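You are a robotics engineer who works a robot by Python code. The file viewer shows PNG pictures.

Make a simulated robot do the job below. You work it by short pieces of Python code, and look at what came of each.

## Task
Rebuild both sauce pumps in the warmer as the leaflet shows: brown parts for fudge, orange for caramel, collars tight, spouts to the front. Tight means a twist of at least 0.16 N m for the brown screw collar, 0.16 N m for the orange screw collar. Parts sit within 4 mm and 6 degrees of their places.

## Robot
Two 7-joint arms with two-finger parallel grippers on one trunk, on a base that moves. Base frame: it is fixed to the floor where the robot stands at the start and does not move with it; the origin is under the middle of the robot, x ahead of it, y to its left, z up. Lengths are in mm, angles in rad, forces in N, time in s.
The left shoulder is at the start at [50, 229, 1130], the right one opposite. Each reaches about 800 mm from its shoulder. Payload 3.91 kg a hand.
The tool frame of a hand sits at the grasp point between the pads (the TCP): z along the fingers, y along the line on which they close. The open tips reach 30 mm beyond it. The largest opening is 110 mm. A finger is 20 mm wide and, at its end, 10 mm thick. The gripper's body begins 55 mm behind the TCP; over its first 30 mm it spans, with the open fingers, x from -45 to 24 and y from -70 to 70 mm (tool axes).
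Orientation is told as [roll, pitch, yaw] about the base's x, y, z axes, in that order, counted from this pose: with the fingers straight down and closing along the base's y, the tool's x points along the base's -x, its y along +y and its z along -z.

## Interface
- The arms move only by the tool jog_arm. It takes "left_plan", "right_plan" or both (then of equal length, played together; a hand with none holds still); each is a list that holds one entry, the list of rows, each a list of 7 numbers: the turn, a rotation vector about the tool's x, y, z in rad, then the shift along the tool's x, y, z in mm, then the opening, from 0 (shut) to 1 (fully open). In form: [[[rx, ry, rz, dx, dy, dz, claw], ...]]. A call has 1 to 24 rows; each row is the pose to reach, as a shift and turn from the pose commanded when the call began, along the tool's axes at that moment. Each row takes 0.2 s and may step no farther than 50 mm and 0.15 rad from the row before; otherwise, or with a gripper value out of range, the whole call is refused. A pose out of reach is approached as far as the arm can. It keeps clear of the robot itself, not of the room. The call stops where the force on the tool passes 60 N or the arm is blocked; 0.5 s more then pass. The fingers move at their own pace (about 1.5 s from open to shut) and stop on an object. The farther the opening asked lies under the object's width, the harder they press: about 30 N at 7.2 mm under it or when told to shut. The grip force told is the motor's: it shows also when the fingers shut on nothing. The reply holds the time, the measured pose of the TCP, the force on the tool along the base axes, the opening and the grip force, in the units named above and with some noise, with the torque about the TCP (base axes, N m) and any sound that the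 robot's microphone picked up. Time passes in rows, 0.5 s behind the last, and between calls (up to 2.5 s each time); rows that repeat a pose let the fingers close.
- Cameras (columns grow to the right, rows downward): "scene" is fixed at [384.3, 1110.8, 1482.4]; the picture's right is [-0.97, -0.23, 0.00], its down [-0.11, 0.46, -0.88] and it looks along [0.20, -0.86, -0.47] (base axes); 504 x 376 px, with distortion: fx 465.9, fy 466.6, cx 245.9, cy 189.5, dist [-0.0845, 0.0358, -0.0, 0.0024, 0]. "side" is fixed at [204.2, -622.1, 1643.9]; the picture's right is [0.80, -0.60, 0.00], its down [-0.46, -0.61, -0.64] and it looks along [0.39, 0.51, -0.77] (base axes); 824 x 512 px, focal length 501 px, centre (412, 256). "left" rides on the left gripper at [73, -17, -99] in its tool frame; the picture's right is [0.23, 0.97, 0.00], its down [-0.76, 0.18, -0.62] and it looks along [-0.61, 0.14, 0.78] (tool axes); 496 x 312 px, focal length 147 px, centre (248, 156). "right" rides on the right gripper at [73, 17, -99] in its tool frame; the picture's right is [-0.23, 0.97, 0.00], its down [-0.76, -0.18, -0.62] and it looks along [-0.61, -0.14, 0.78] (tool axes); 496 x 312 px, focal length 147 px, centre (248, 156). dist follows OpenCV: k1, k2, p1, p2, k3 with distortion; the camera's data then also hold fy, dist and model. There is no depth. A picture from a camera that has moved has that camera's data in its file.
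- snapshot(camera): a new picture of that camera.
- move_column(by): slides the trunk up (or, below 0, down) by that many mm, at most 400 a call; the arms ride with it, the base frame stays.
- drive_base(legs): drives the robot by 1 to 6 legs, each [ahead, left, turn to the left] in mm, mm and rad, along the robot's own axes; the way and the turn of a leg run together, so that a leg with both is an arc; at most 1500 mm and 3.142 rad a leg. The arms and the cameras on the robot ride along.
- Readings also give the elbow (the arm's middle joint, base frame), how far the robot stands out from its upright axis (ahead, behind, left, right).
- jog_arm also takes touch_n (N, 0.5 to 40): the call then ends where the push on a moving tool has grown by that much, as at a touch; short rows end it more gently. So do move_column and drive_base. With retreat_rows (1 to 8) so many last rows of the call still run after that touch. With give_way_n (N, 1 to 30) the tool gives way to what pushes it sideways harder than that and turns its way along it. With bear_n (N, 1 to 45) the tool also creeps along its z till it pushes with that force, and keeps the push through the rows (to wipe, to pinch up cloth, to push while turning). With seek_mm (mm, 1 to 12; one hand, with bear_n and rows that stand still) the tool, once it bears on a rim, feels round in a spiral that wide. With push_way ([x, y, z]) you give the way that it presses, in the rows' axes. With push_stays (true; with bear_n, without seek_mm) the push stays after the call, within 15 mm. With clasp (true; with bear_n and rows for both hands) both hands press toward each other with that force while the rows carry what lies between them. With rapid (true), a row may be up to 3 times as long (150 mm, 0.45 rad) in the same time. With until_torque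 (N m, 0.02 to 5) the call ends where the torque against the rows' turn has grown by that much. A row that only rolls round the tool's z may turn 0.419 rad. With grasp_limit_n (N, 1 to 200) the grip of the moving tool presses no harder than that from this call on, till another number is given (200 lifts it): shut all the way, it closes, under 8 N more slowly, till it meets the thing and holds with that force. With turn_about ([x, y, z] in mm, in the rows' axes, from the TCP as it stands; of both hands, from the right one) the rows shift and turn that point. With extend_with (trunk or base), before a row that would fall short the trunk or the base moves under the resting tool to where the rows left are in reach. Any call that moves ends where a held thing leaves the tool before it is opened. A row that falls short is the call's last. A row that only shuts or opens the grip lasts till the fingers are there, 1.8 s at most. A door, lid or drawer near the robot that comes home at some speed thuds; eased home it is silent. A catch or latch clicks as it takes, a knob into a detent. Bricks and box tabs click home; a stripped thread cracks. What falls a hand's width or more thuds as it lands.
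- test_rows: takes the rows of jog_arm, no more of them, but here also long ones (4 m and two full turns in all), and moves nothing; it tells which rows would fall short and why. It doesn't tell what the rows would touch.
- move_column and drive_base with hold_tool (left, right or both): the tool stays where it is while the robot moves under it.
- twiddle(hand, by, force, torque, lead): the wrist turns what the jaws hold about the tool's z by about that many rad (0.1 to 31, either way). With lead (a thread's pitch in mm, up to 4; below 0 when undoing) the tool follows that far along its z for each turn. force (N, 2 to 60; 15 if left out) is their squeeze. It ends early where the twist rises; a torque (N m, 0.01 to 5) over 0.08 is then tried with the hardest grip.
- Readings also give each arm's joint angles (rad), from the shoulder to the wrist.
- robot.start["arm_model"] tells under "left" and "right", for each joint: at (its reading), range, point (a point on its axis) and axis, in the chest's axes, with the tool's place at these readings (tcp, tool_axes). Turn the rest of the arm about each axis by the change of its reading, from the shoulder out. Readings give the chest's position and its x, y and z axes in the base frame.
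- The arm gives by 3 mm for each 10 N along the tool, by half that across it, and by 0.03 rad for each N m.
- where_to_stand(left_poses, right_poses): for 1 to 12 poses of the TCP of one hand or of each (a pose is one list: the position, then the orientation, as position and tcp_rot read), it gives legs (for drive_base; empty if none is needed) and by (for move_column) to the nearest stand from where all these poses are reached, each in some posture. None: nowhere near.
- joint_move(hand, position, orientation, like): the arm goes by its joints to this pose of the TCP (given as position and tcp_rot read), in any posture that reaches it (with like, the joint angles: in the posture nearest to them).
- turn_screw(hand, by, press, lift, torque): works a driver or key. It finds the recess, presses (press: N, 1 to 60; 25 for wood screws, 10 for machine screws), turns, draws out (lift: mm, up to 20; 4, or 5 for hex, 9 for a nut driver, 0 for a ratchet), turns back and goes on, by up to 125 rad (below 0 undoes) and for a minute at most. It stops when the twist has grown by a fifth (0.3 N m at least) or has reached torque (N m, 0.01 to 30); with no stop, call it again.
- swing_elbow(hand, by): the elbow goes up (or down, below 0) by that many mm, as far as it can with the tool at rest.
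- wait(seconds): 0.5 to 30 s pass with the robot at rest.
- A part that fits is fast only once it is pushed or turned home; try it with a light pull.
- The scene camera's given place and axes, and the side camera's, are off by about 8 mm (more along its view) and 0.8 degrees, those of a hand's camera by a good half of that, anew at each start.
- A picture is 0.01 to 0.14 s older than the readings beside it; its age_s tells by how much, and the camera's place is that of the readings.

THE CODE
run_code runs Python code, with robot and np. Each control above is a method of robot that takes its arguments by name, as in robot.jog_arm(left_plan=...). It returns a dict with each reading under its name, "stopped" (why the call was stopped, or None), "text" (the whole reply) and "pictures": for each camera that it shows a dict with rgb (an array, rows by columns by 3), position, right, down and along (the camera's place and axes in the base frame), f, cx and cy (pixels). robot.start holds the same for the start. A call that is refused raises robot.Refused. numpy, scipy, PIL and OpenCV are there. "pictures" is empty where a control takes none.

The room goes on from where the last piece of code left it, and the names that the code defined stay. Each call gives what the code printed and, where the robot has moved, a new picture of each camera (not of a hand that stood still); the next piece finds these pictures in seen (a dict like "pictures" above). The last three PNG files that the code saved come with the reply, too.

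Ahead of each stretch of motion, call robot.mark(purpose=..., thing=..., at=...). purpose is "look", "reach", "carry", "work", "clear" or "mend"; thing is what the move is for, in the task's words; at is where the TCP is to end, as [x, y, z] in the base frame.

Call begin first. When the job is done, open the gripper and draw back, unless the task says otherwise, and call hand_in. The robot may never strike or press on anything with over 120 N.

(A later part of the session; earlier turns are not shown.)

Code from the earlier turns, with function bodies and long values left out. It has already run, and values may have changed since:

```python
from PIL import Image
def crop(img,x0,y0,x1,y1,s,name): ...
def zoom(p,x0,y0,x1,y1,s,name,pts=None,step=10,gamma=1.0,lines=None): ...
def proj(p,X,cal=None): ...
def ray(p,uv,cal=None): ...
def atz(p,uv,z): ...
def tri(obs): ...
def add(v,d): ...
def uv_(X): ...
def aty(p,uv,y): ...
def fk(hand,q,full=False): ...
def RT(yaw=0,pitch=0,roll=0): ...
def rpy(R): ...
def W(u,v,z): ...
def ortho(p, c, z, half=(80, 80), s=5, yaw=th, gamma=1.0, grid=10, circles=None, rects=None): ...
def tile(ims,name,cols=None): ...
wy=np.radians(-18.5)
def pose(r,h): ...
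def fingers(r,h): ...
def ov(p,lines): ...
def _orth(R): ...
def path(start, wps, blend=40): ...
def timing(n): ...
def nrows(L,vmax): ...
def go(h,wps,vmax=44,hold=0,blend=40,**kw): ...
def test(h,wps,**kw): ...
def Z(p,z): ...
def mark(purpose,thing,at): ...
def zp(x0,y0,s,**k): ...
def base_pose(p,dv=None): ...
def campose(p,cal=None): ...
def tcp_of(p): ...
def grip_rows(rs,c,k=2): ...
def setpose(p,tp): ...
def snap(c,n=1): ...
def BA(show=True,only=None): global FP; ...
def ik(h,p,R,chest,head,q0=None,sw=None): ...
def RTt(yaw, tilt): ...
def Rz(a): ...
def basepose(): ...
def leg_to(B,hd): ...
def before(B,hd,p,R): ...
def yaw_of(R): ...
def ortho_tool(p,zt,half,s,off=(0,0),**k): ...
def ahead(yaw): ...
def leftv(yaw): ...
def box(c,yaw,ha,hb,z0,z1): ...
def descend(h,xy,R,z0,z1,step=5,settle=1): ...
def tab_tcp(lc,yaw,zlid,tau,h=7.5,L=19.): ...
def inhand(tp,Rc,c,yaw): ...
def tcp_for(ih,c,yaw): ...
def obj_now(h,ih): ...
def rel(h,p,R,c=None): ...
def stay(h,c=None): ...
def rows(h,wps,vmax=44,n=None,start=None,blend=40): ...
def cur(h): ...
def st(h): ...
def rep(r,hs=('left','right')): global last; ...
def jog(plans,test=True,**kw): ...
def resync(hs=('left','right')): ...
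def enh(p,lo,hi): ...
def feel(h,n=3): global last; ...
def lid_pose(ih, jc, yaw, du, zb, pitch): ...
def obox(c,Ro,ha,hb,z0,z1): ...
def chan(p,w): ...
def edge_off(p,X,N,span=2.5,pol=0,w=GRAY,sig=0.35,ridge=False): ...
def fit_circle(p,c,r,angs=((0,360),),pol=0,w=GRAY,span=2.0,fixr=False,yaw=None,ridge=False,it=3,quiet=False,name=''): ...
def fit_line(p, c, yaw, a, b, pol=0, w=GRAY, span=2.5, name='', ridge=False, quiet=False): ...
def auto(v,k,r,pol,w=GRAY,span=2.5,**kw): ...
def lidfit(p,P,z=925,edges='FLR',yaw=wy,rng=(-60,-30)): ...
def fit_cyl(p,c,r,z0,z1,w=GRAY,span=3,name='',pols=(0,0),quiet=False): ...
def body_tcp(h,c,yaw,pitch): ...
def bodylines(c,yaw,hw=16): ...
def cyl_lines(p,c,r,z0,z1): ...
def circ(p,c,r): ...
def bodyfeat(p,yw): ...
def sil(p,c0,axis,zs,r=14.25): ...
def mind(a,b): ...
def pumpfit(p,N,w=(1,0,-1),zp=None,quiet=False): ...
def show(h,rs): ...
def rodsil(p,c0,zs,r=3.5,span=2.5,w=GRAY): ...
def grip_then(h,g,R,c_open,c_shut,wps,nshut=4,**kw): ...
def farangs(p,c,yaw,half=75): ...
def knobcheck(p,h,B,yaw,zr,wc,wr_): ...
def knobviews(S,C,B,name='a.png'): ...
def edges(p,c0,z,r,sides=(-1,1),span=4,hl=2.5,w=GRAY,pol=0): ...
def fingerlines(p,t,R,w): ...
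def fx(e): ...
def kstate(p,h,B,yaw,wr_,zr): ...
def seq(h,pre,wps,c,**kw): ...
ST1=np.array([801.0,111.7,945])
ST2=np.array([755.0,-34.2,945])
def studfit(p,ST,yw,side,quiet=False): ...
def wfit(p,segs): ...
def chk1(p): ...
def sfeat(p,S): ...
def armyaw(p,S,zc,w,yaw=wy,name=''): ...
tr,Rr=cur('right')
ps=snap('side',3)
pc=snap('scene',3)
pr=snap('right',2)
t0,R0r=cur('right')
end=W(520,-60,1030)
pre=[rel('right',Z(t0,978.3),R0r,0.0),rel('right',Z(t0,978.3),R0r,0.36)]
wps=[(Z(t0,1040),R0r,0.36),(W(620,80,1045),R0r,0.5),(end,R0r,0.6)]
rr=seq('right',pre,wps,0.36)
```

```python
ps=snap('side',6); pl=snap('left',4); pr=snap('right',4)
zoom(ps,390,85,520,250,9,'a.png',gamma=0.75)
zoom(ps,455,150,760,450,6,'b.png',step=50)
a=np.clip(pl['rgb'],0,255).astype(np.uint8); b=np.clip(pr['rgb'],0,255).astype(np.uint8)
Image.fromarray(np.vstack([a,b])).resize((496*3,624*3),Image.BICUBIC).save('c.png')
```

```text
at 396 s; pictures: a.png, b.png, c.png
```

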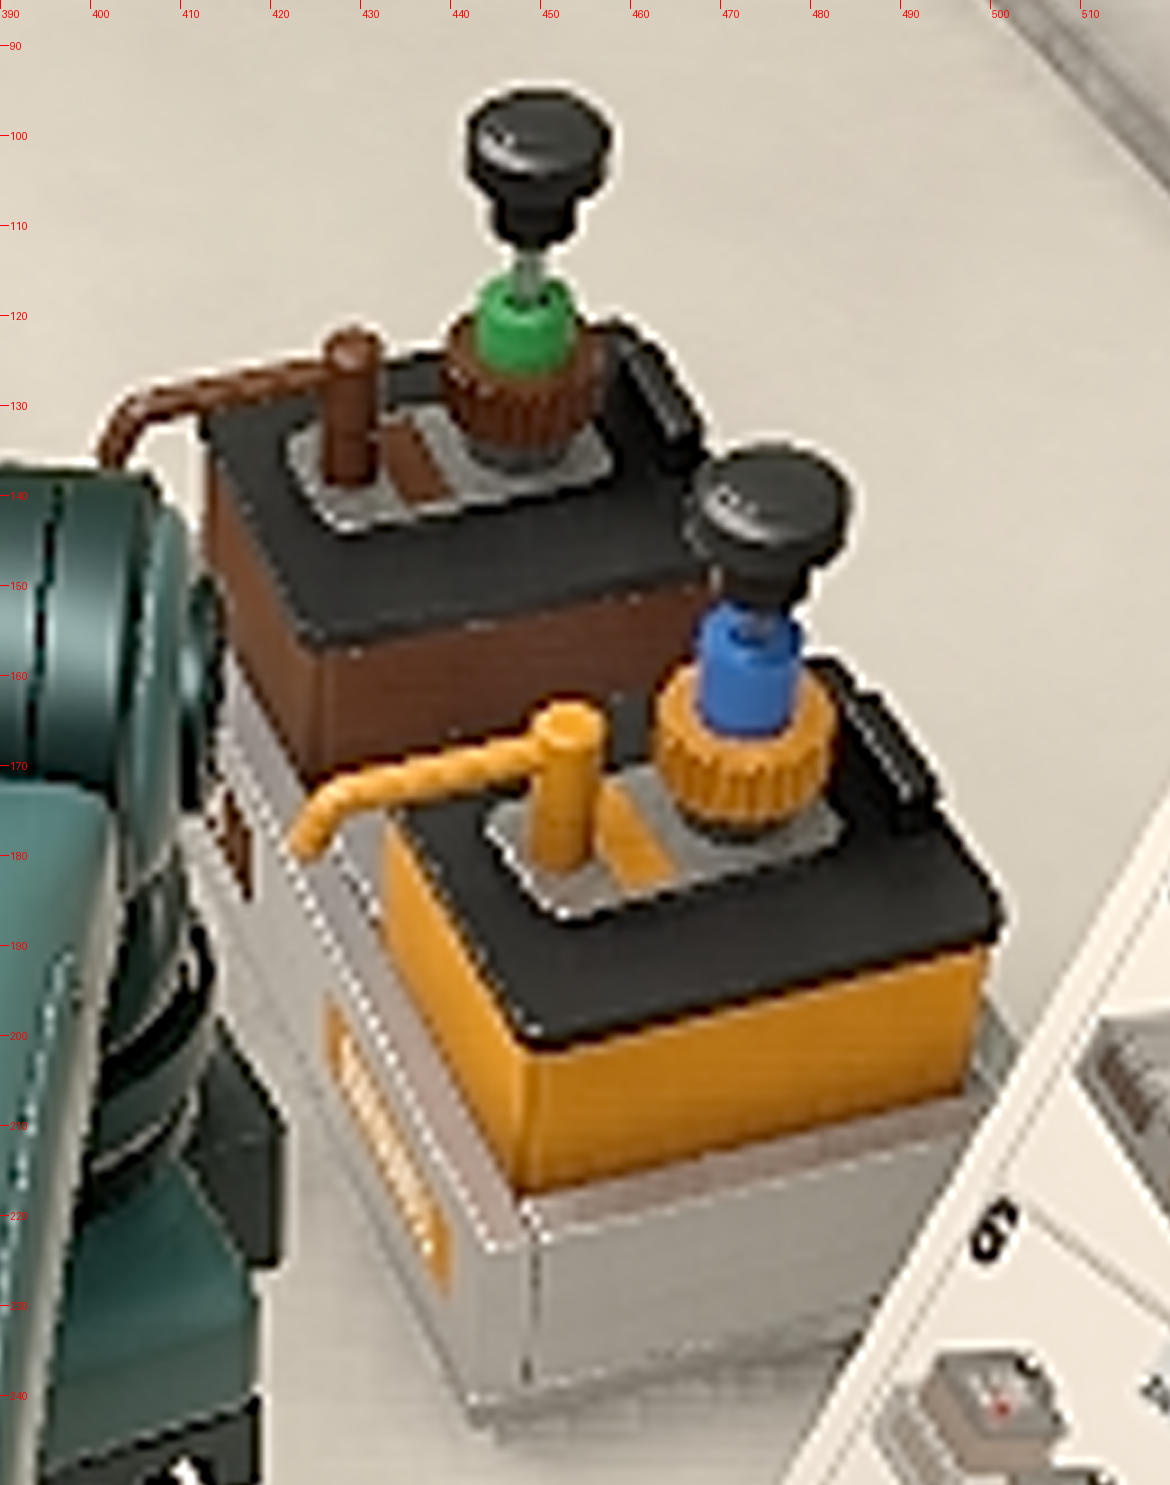

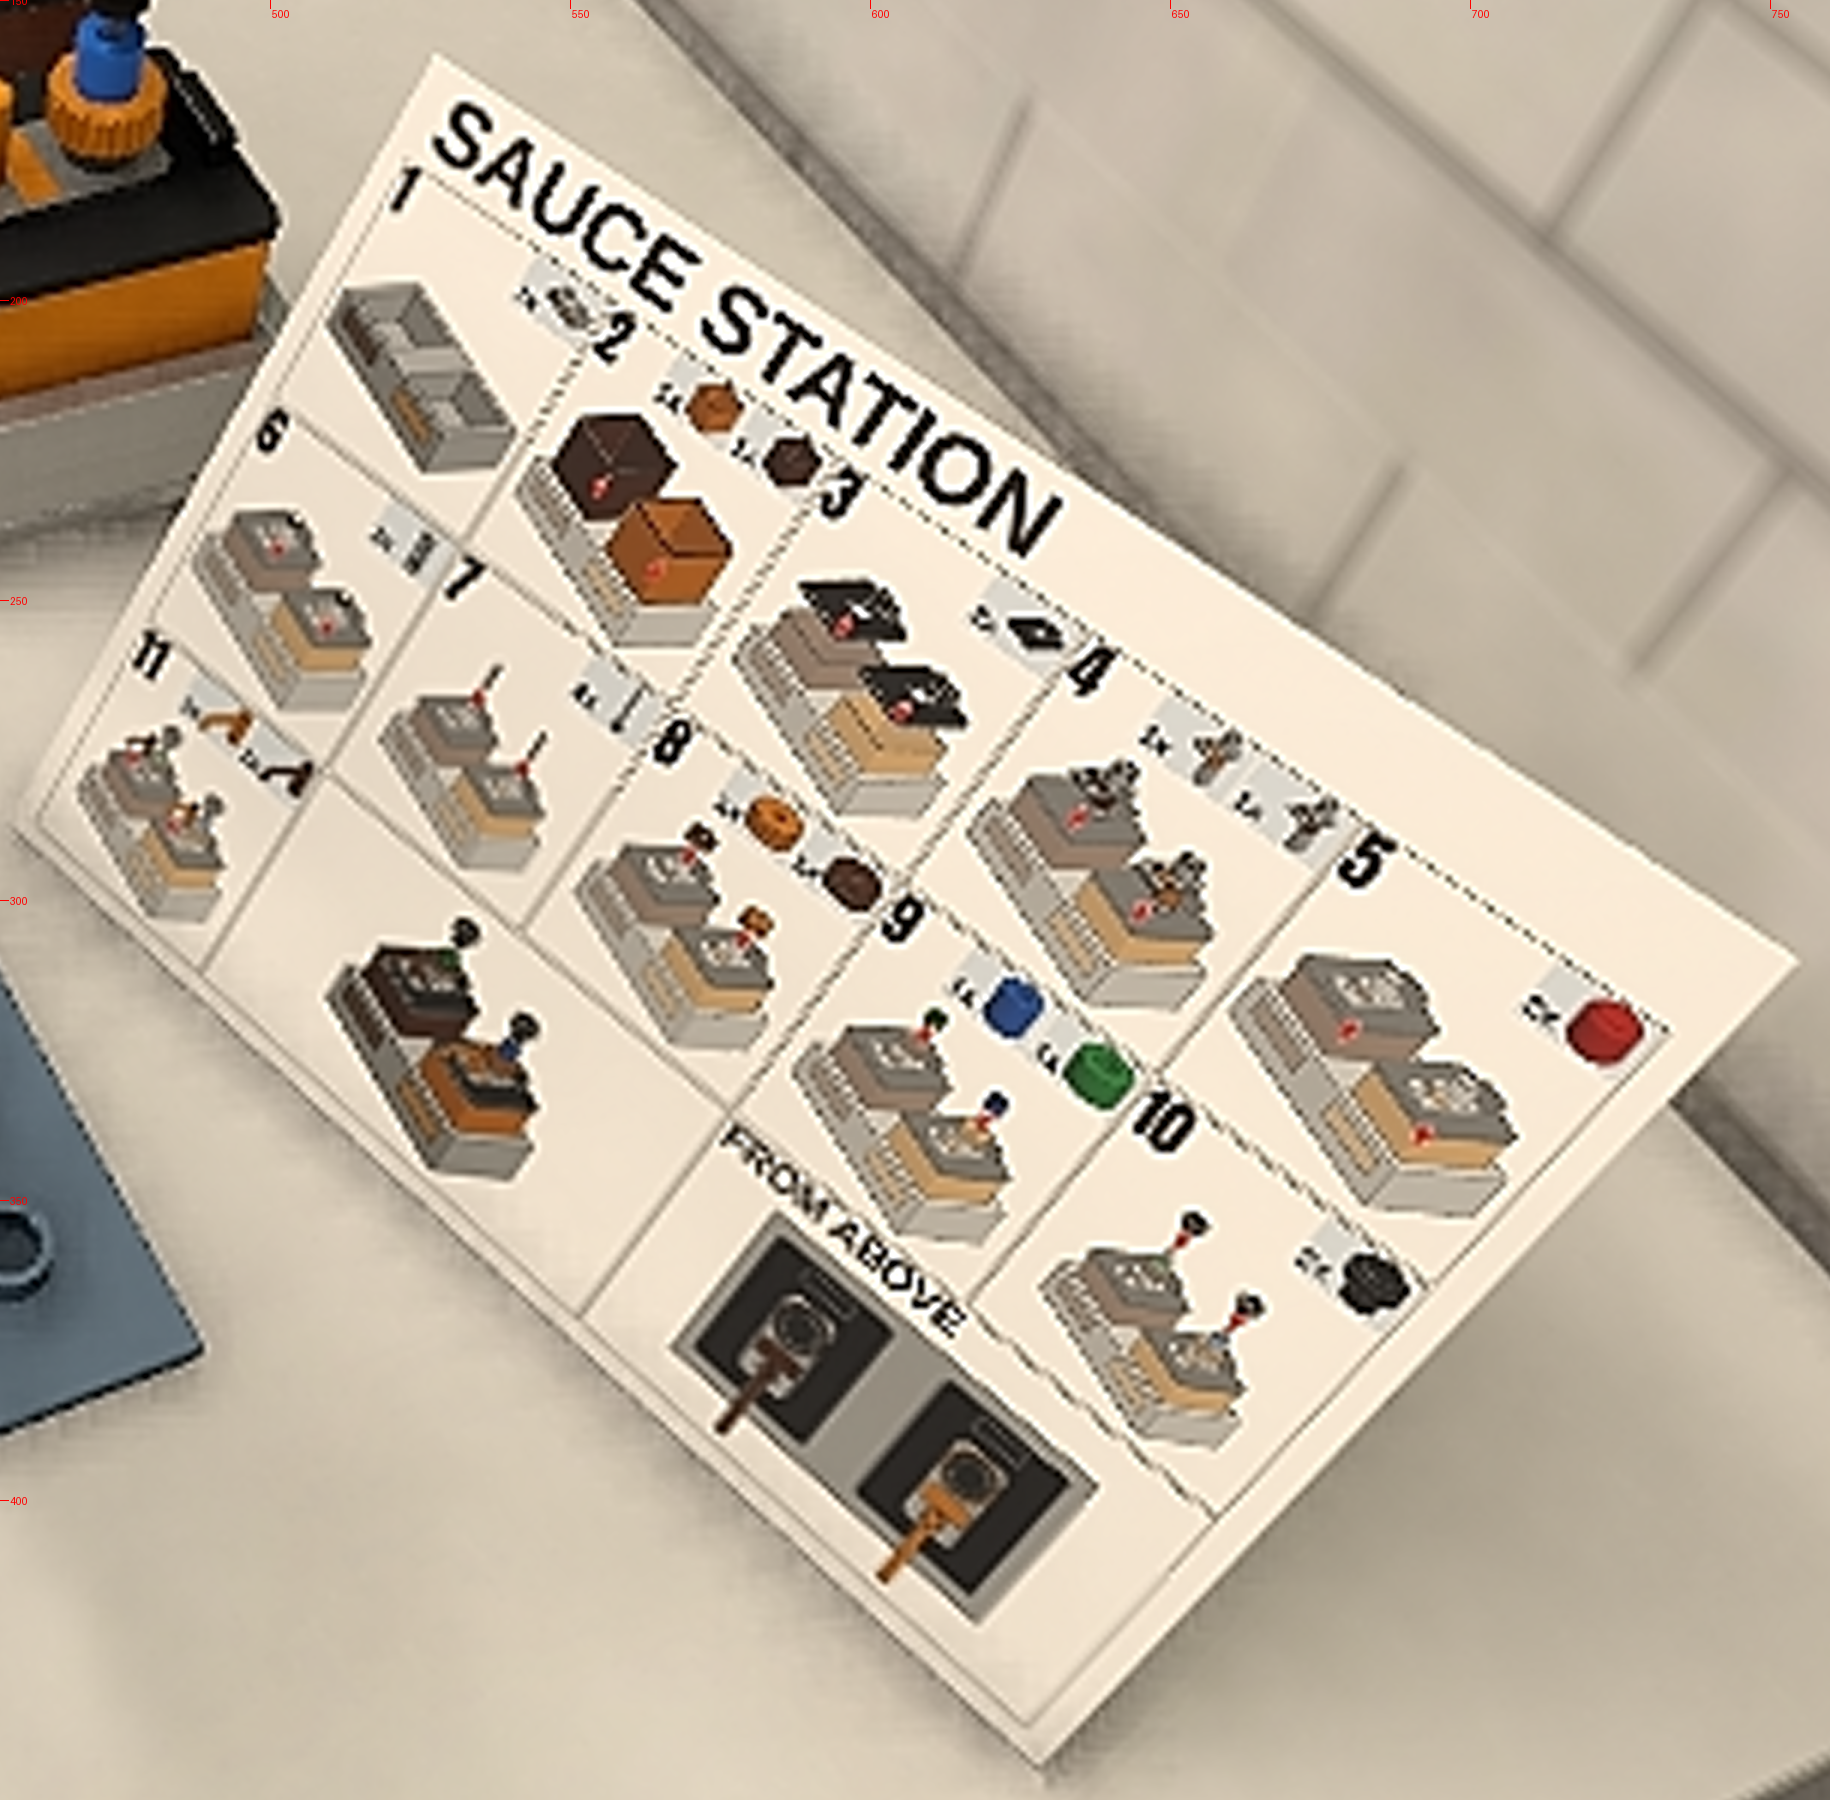

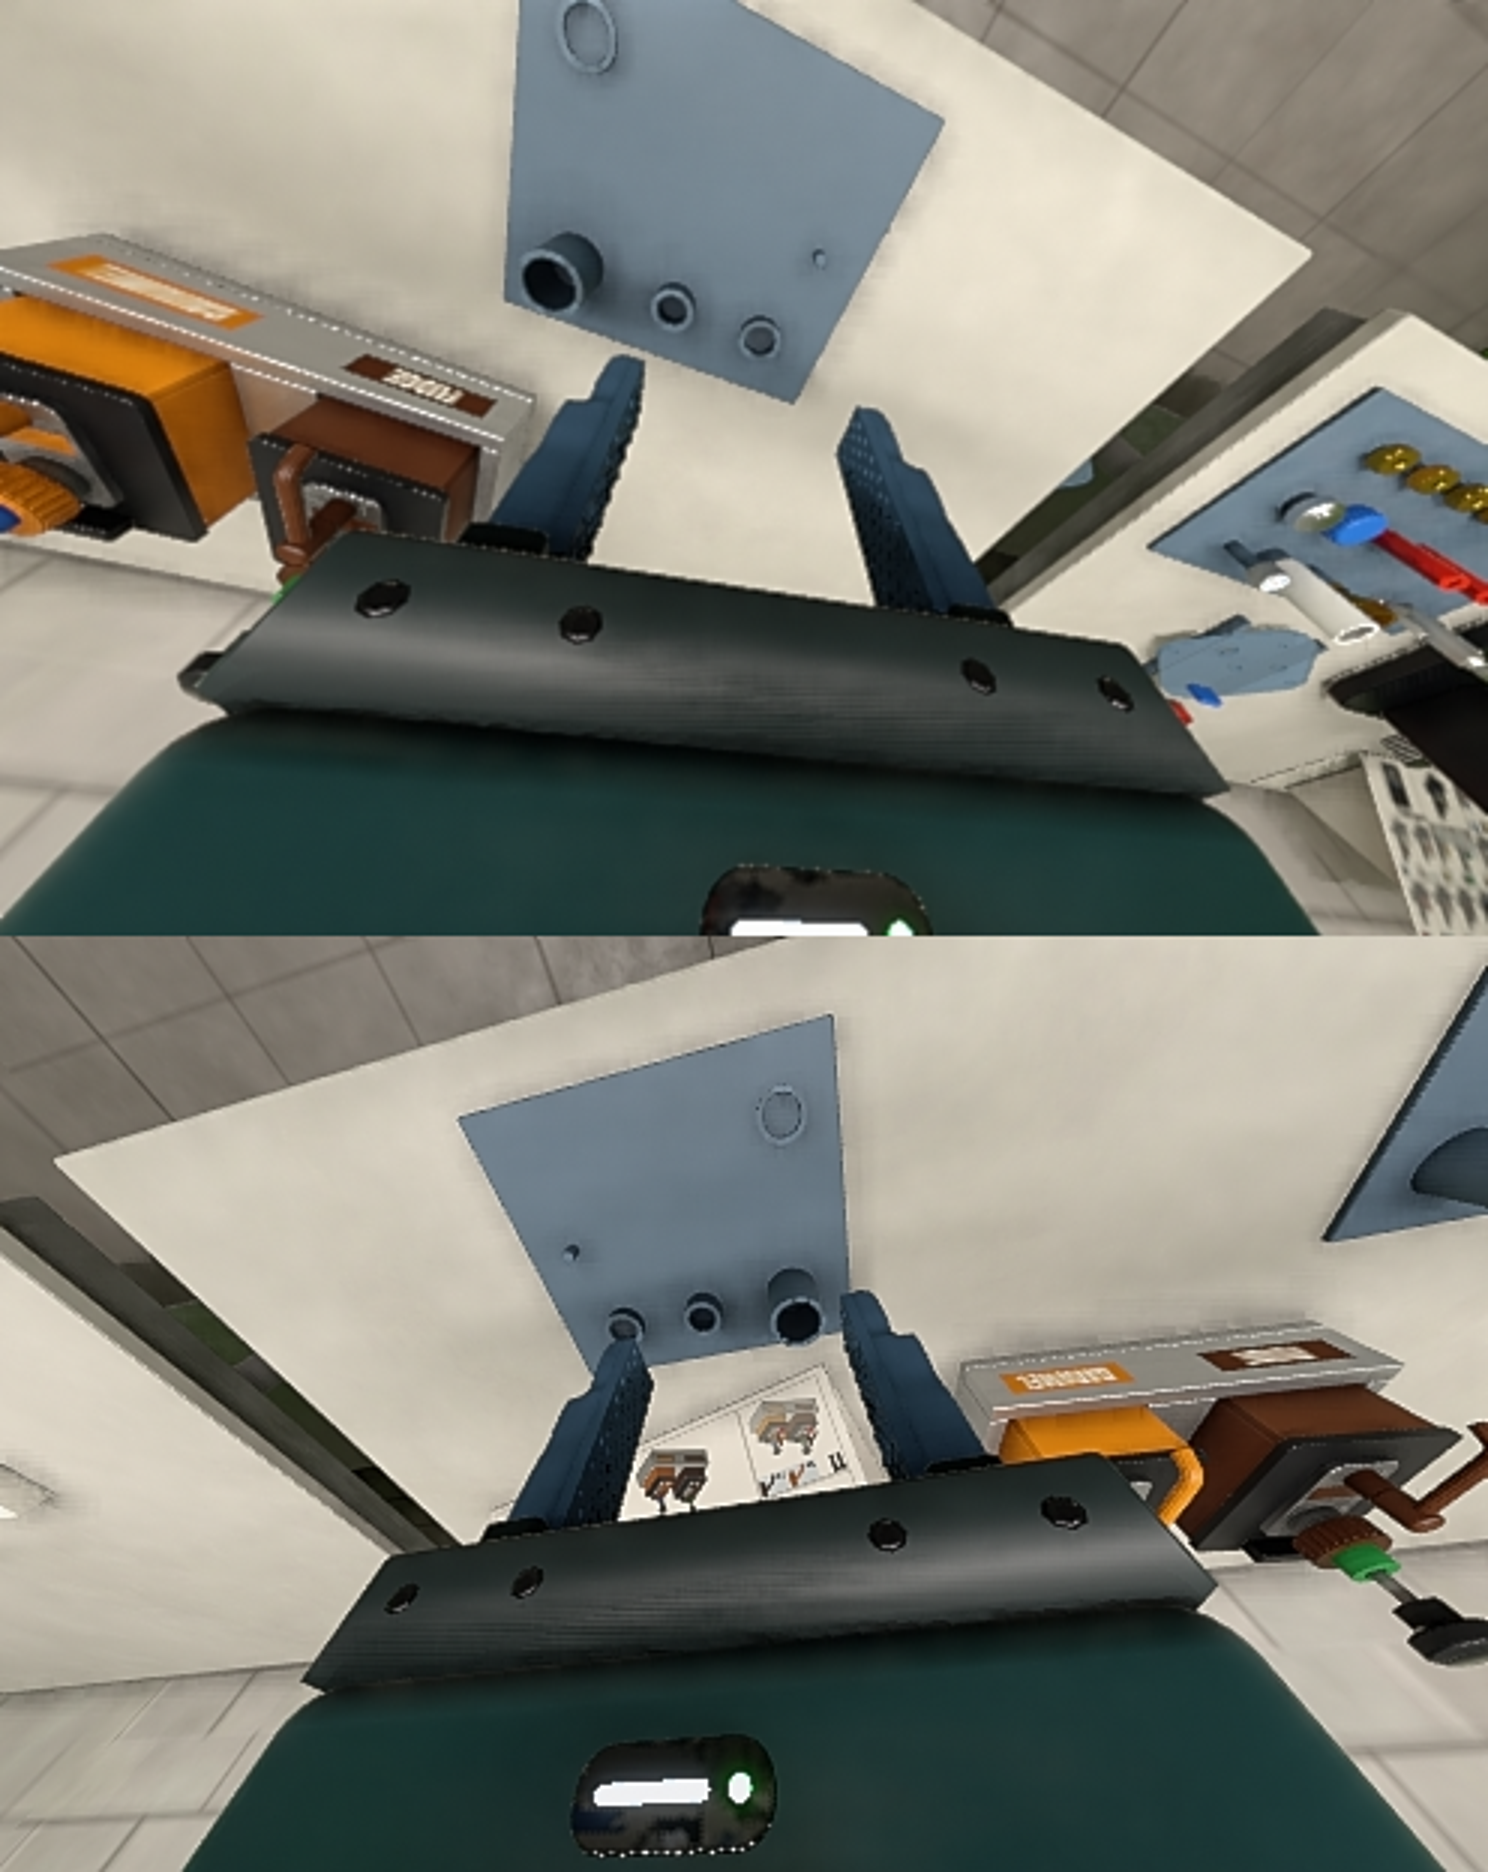

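```python
print(wy, ST1, ST2)
img=np.asarray(ps['rgb']).astype(float)
def pj(P):
    q=proj(ps,np.array(P,float)); return np.array(q).ravel()[:2]
lines=[]
for S in (ST1,ST2):
    S=np.array(S,float)[:2]
    for d in (-6,0,6):
        a=wy+np.radians(d) if abs(wy)<3 else np.radians(wy+d)
        f=-np.array([np.cos(a),np.sin(a)])
        lines.append([pj([*S,964]),pj([*(S+70*f),964])])
    lines.append([pj([*S,935]),pj([*S,972])])
print(np.round(lines,1))
zoom(ps,395,110,475,195,16,'a.png',gamma=0.75,lines=lines)
```

```text
-0.32288591161895097 [801.  111.7 945. ] [755.  -34.2 945. ]
[[[428.3 125.4]
  [398.  129.5]]

 [[428.3 125.4]
  [398.8 131.4]]

 [[428.3 125.4]
  [400.  133.3]]

 [[428.  135.9]
  [428.4 122.4]]

 [[454.1 167.4]
  [421.3 172.2]]

 [[454.1 167.4]
  [422.3 174.5]]

 [[454.1 167.4]
  [423.7 176.7]]

 [[453.2 178. ]
  [454.4 164.4]]]
at 396 s; pictures: a.png
```

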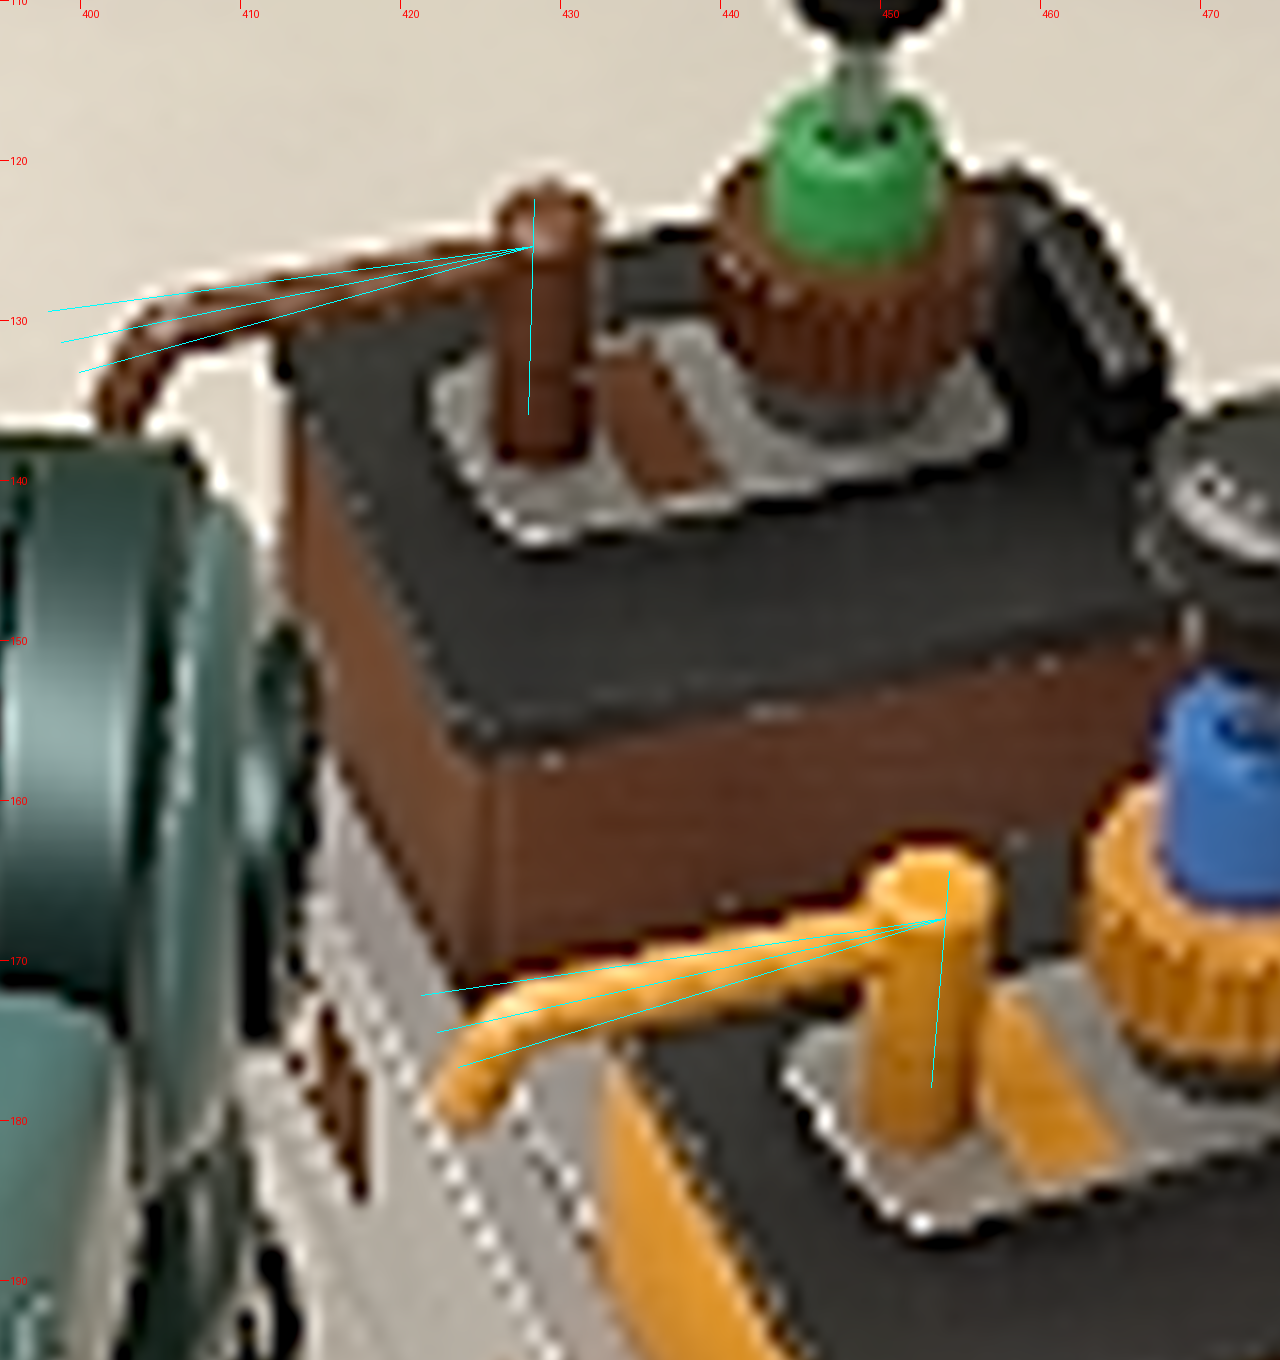

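Request:
hand_in()

```text
Handed in.
```

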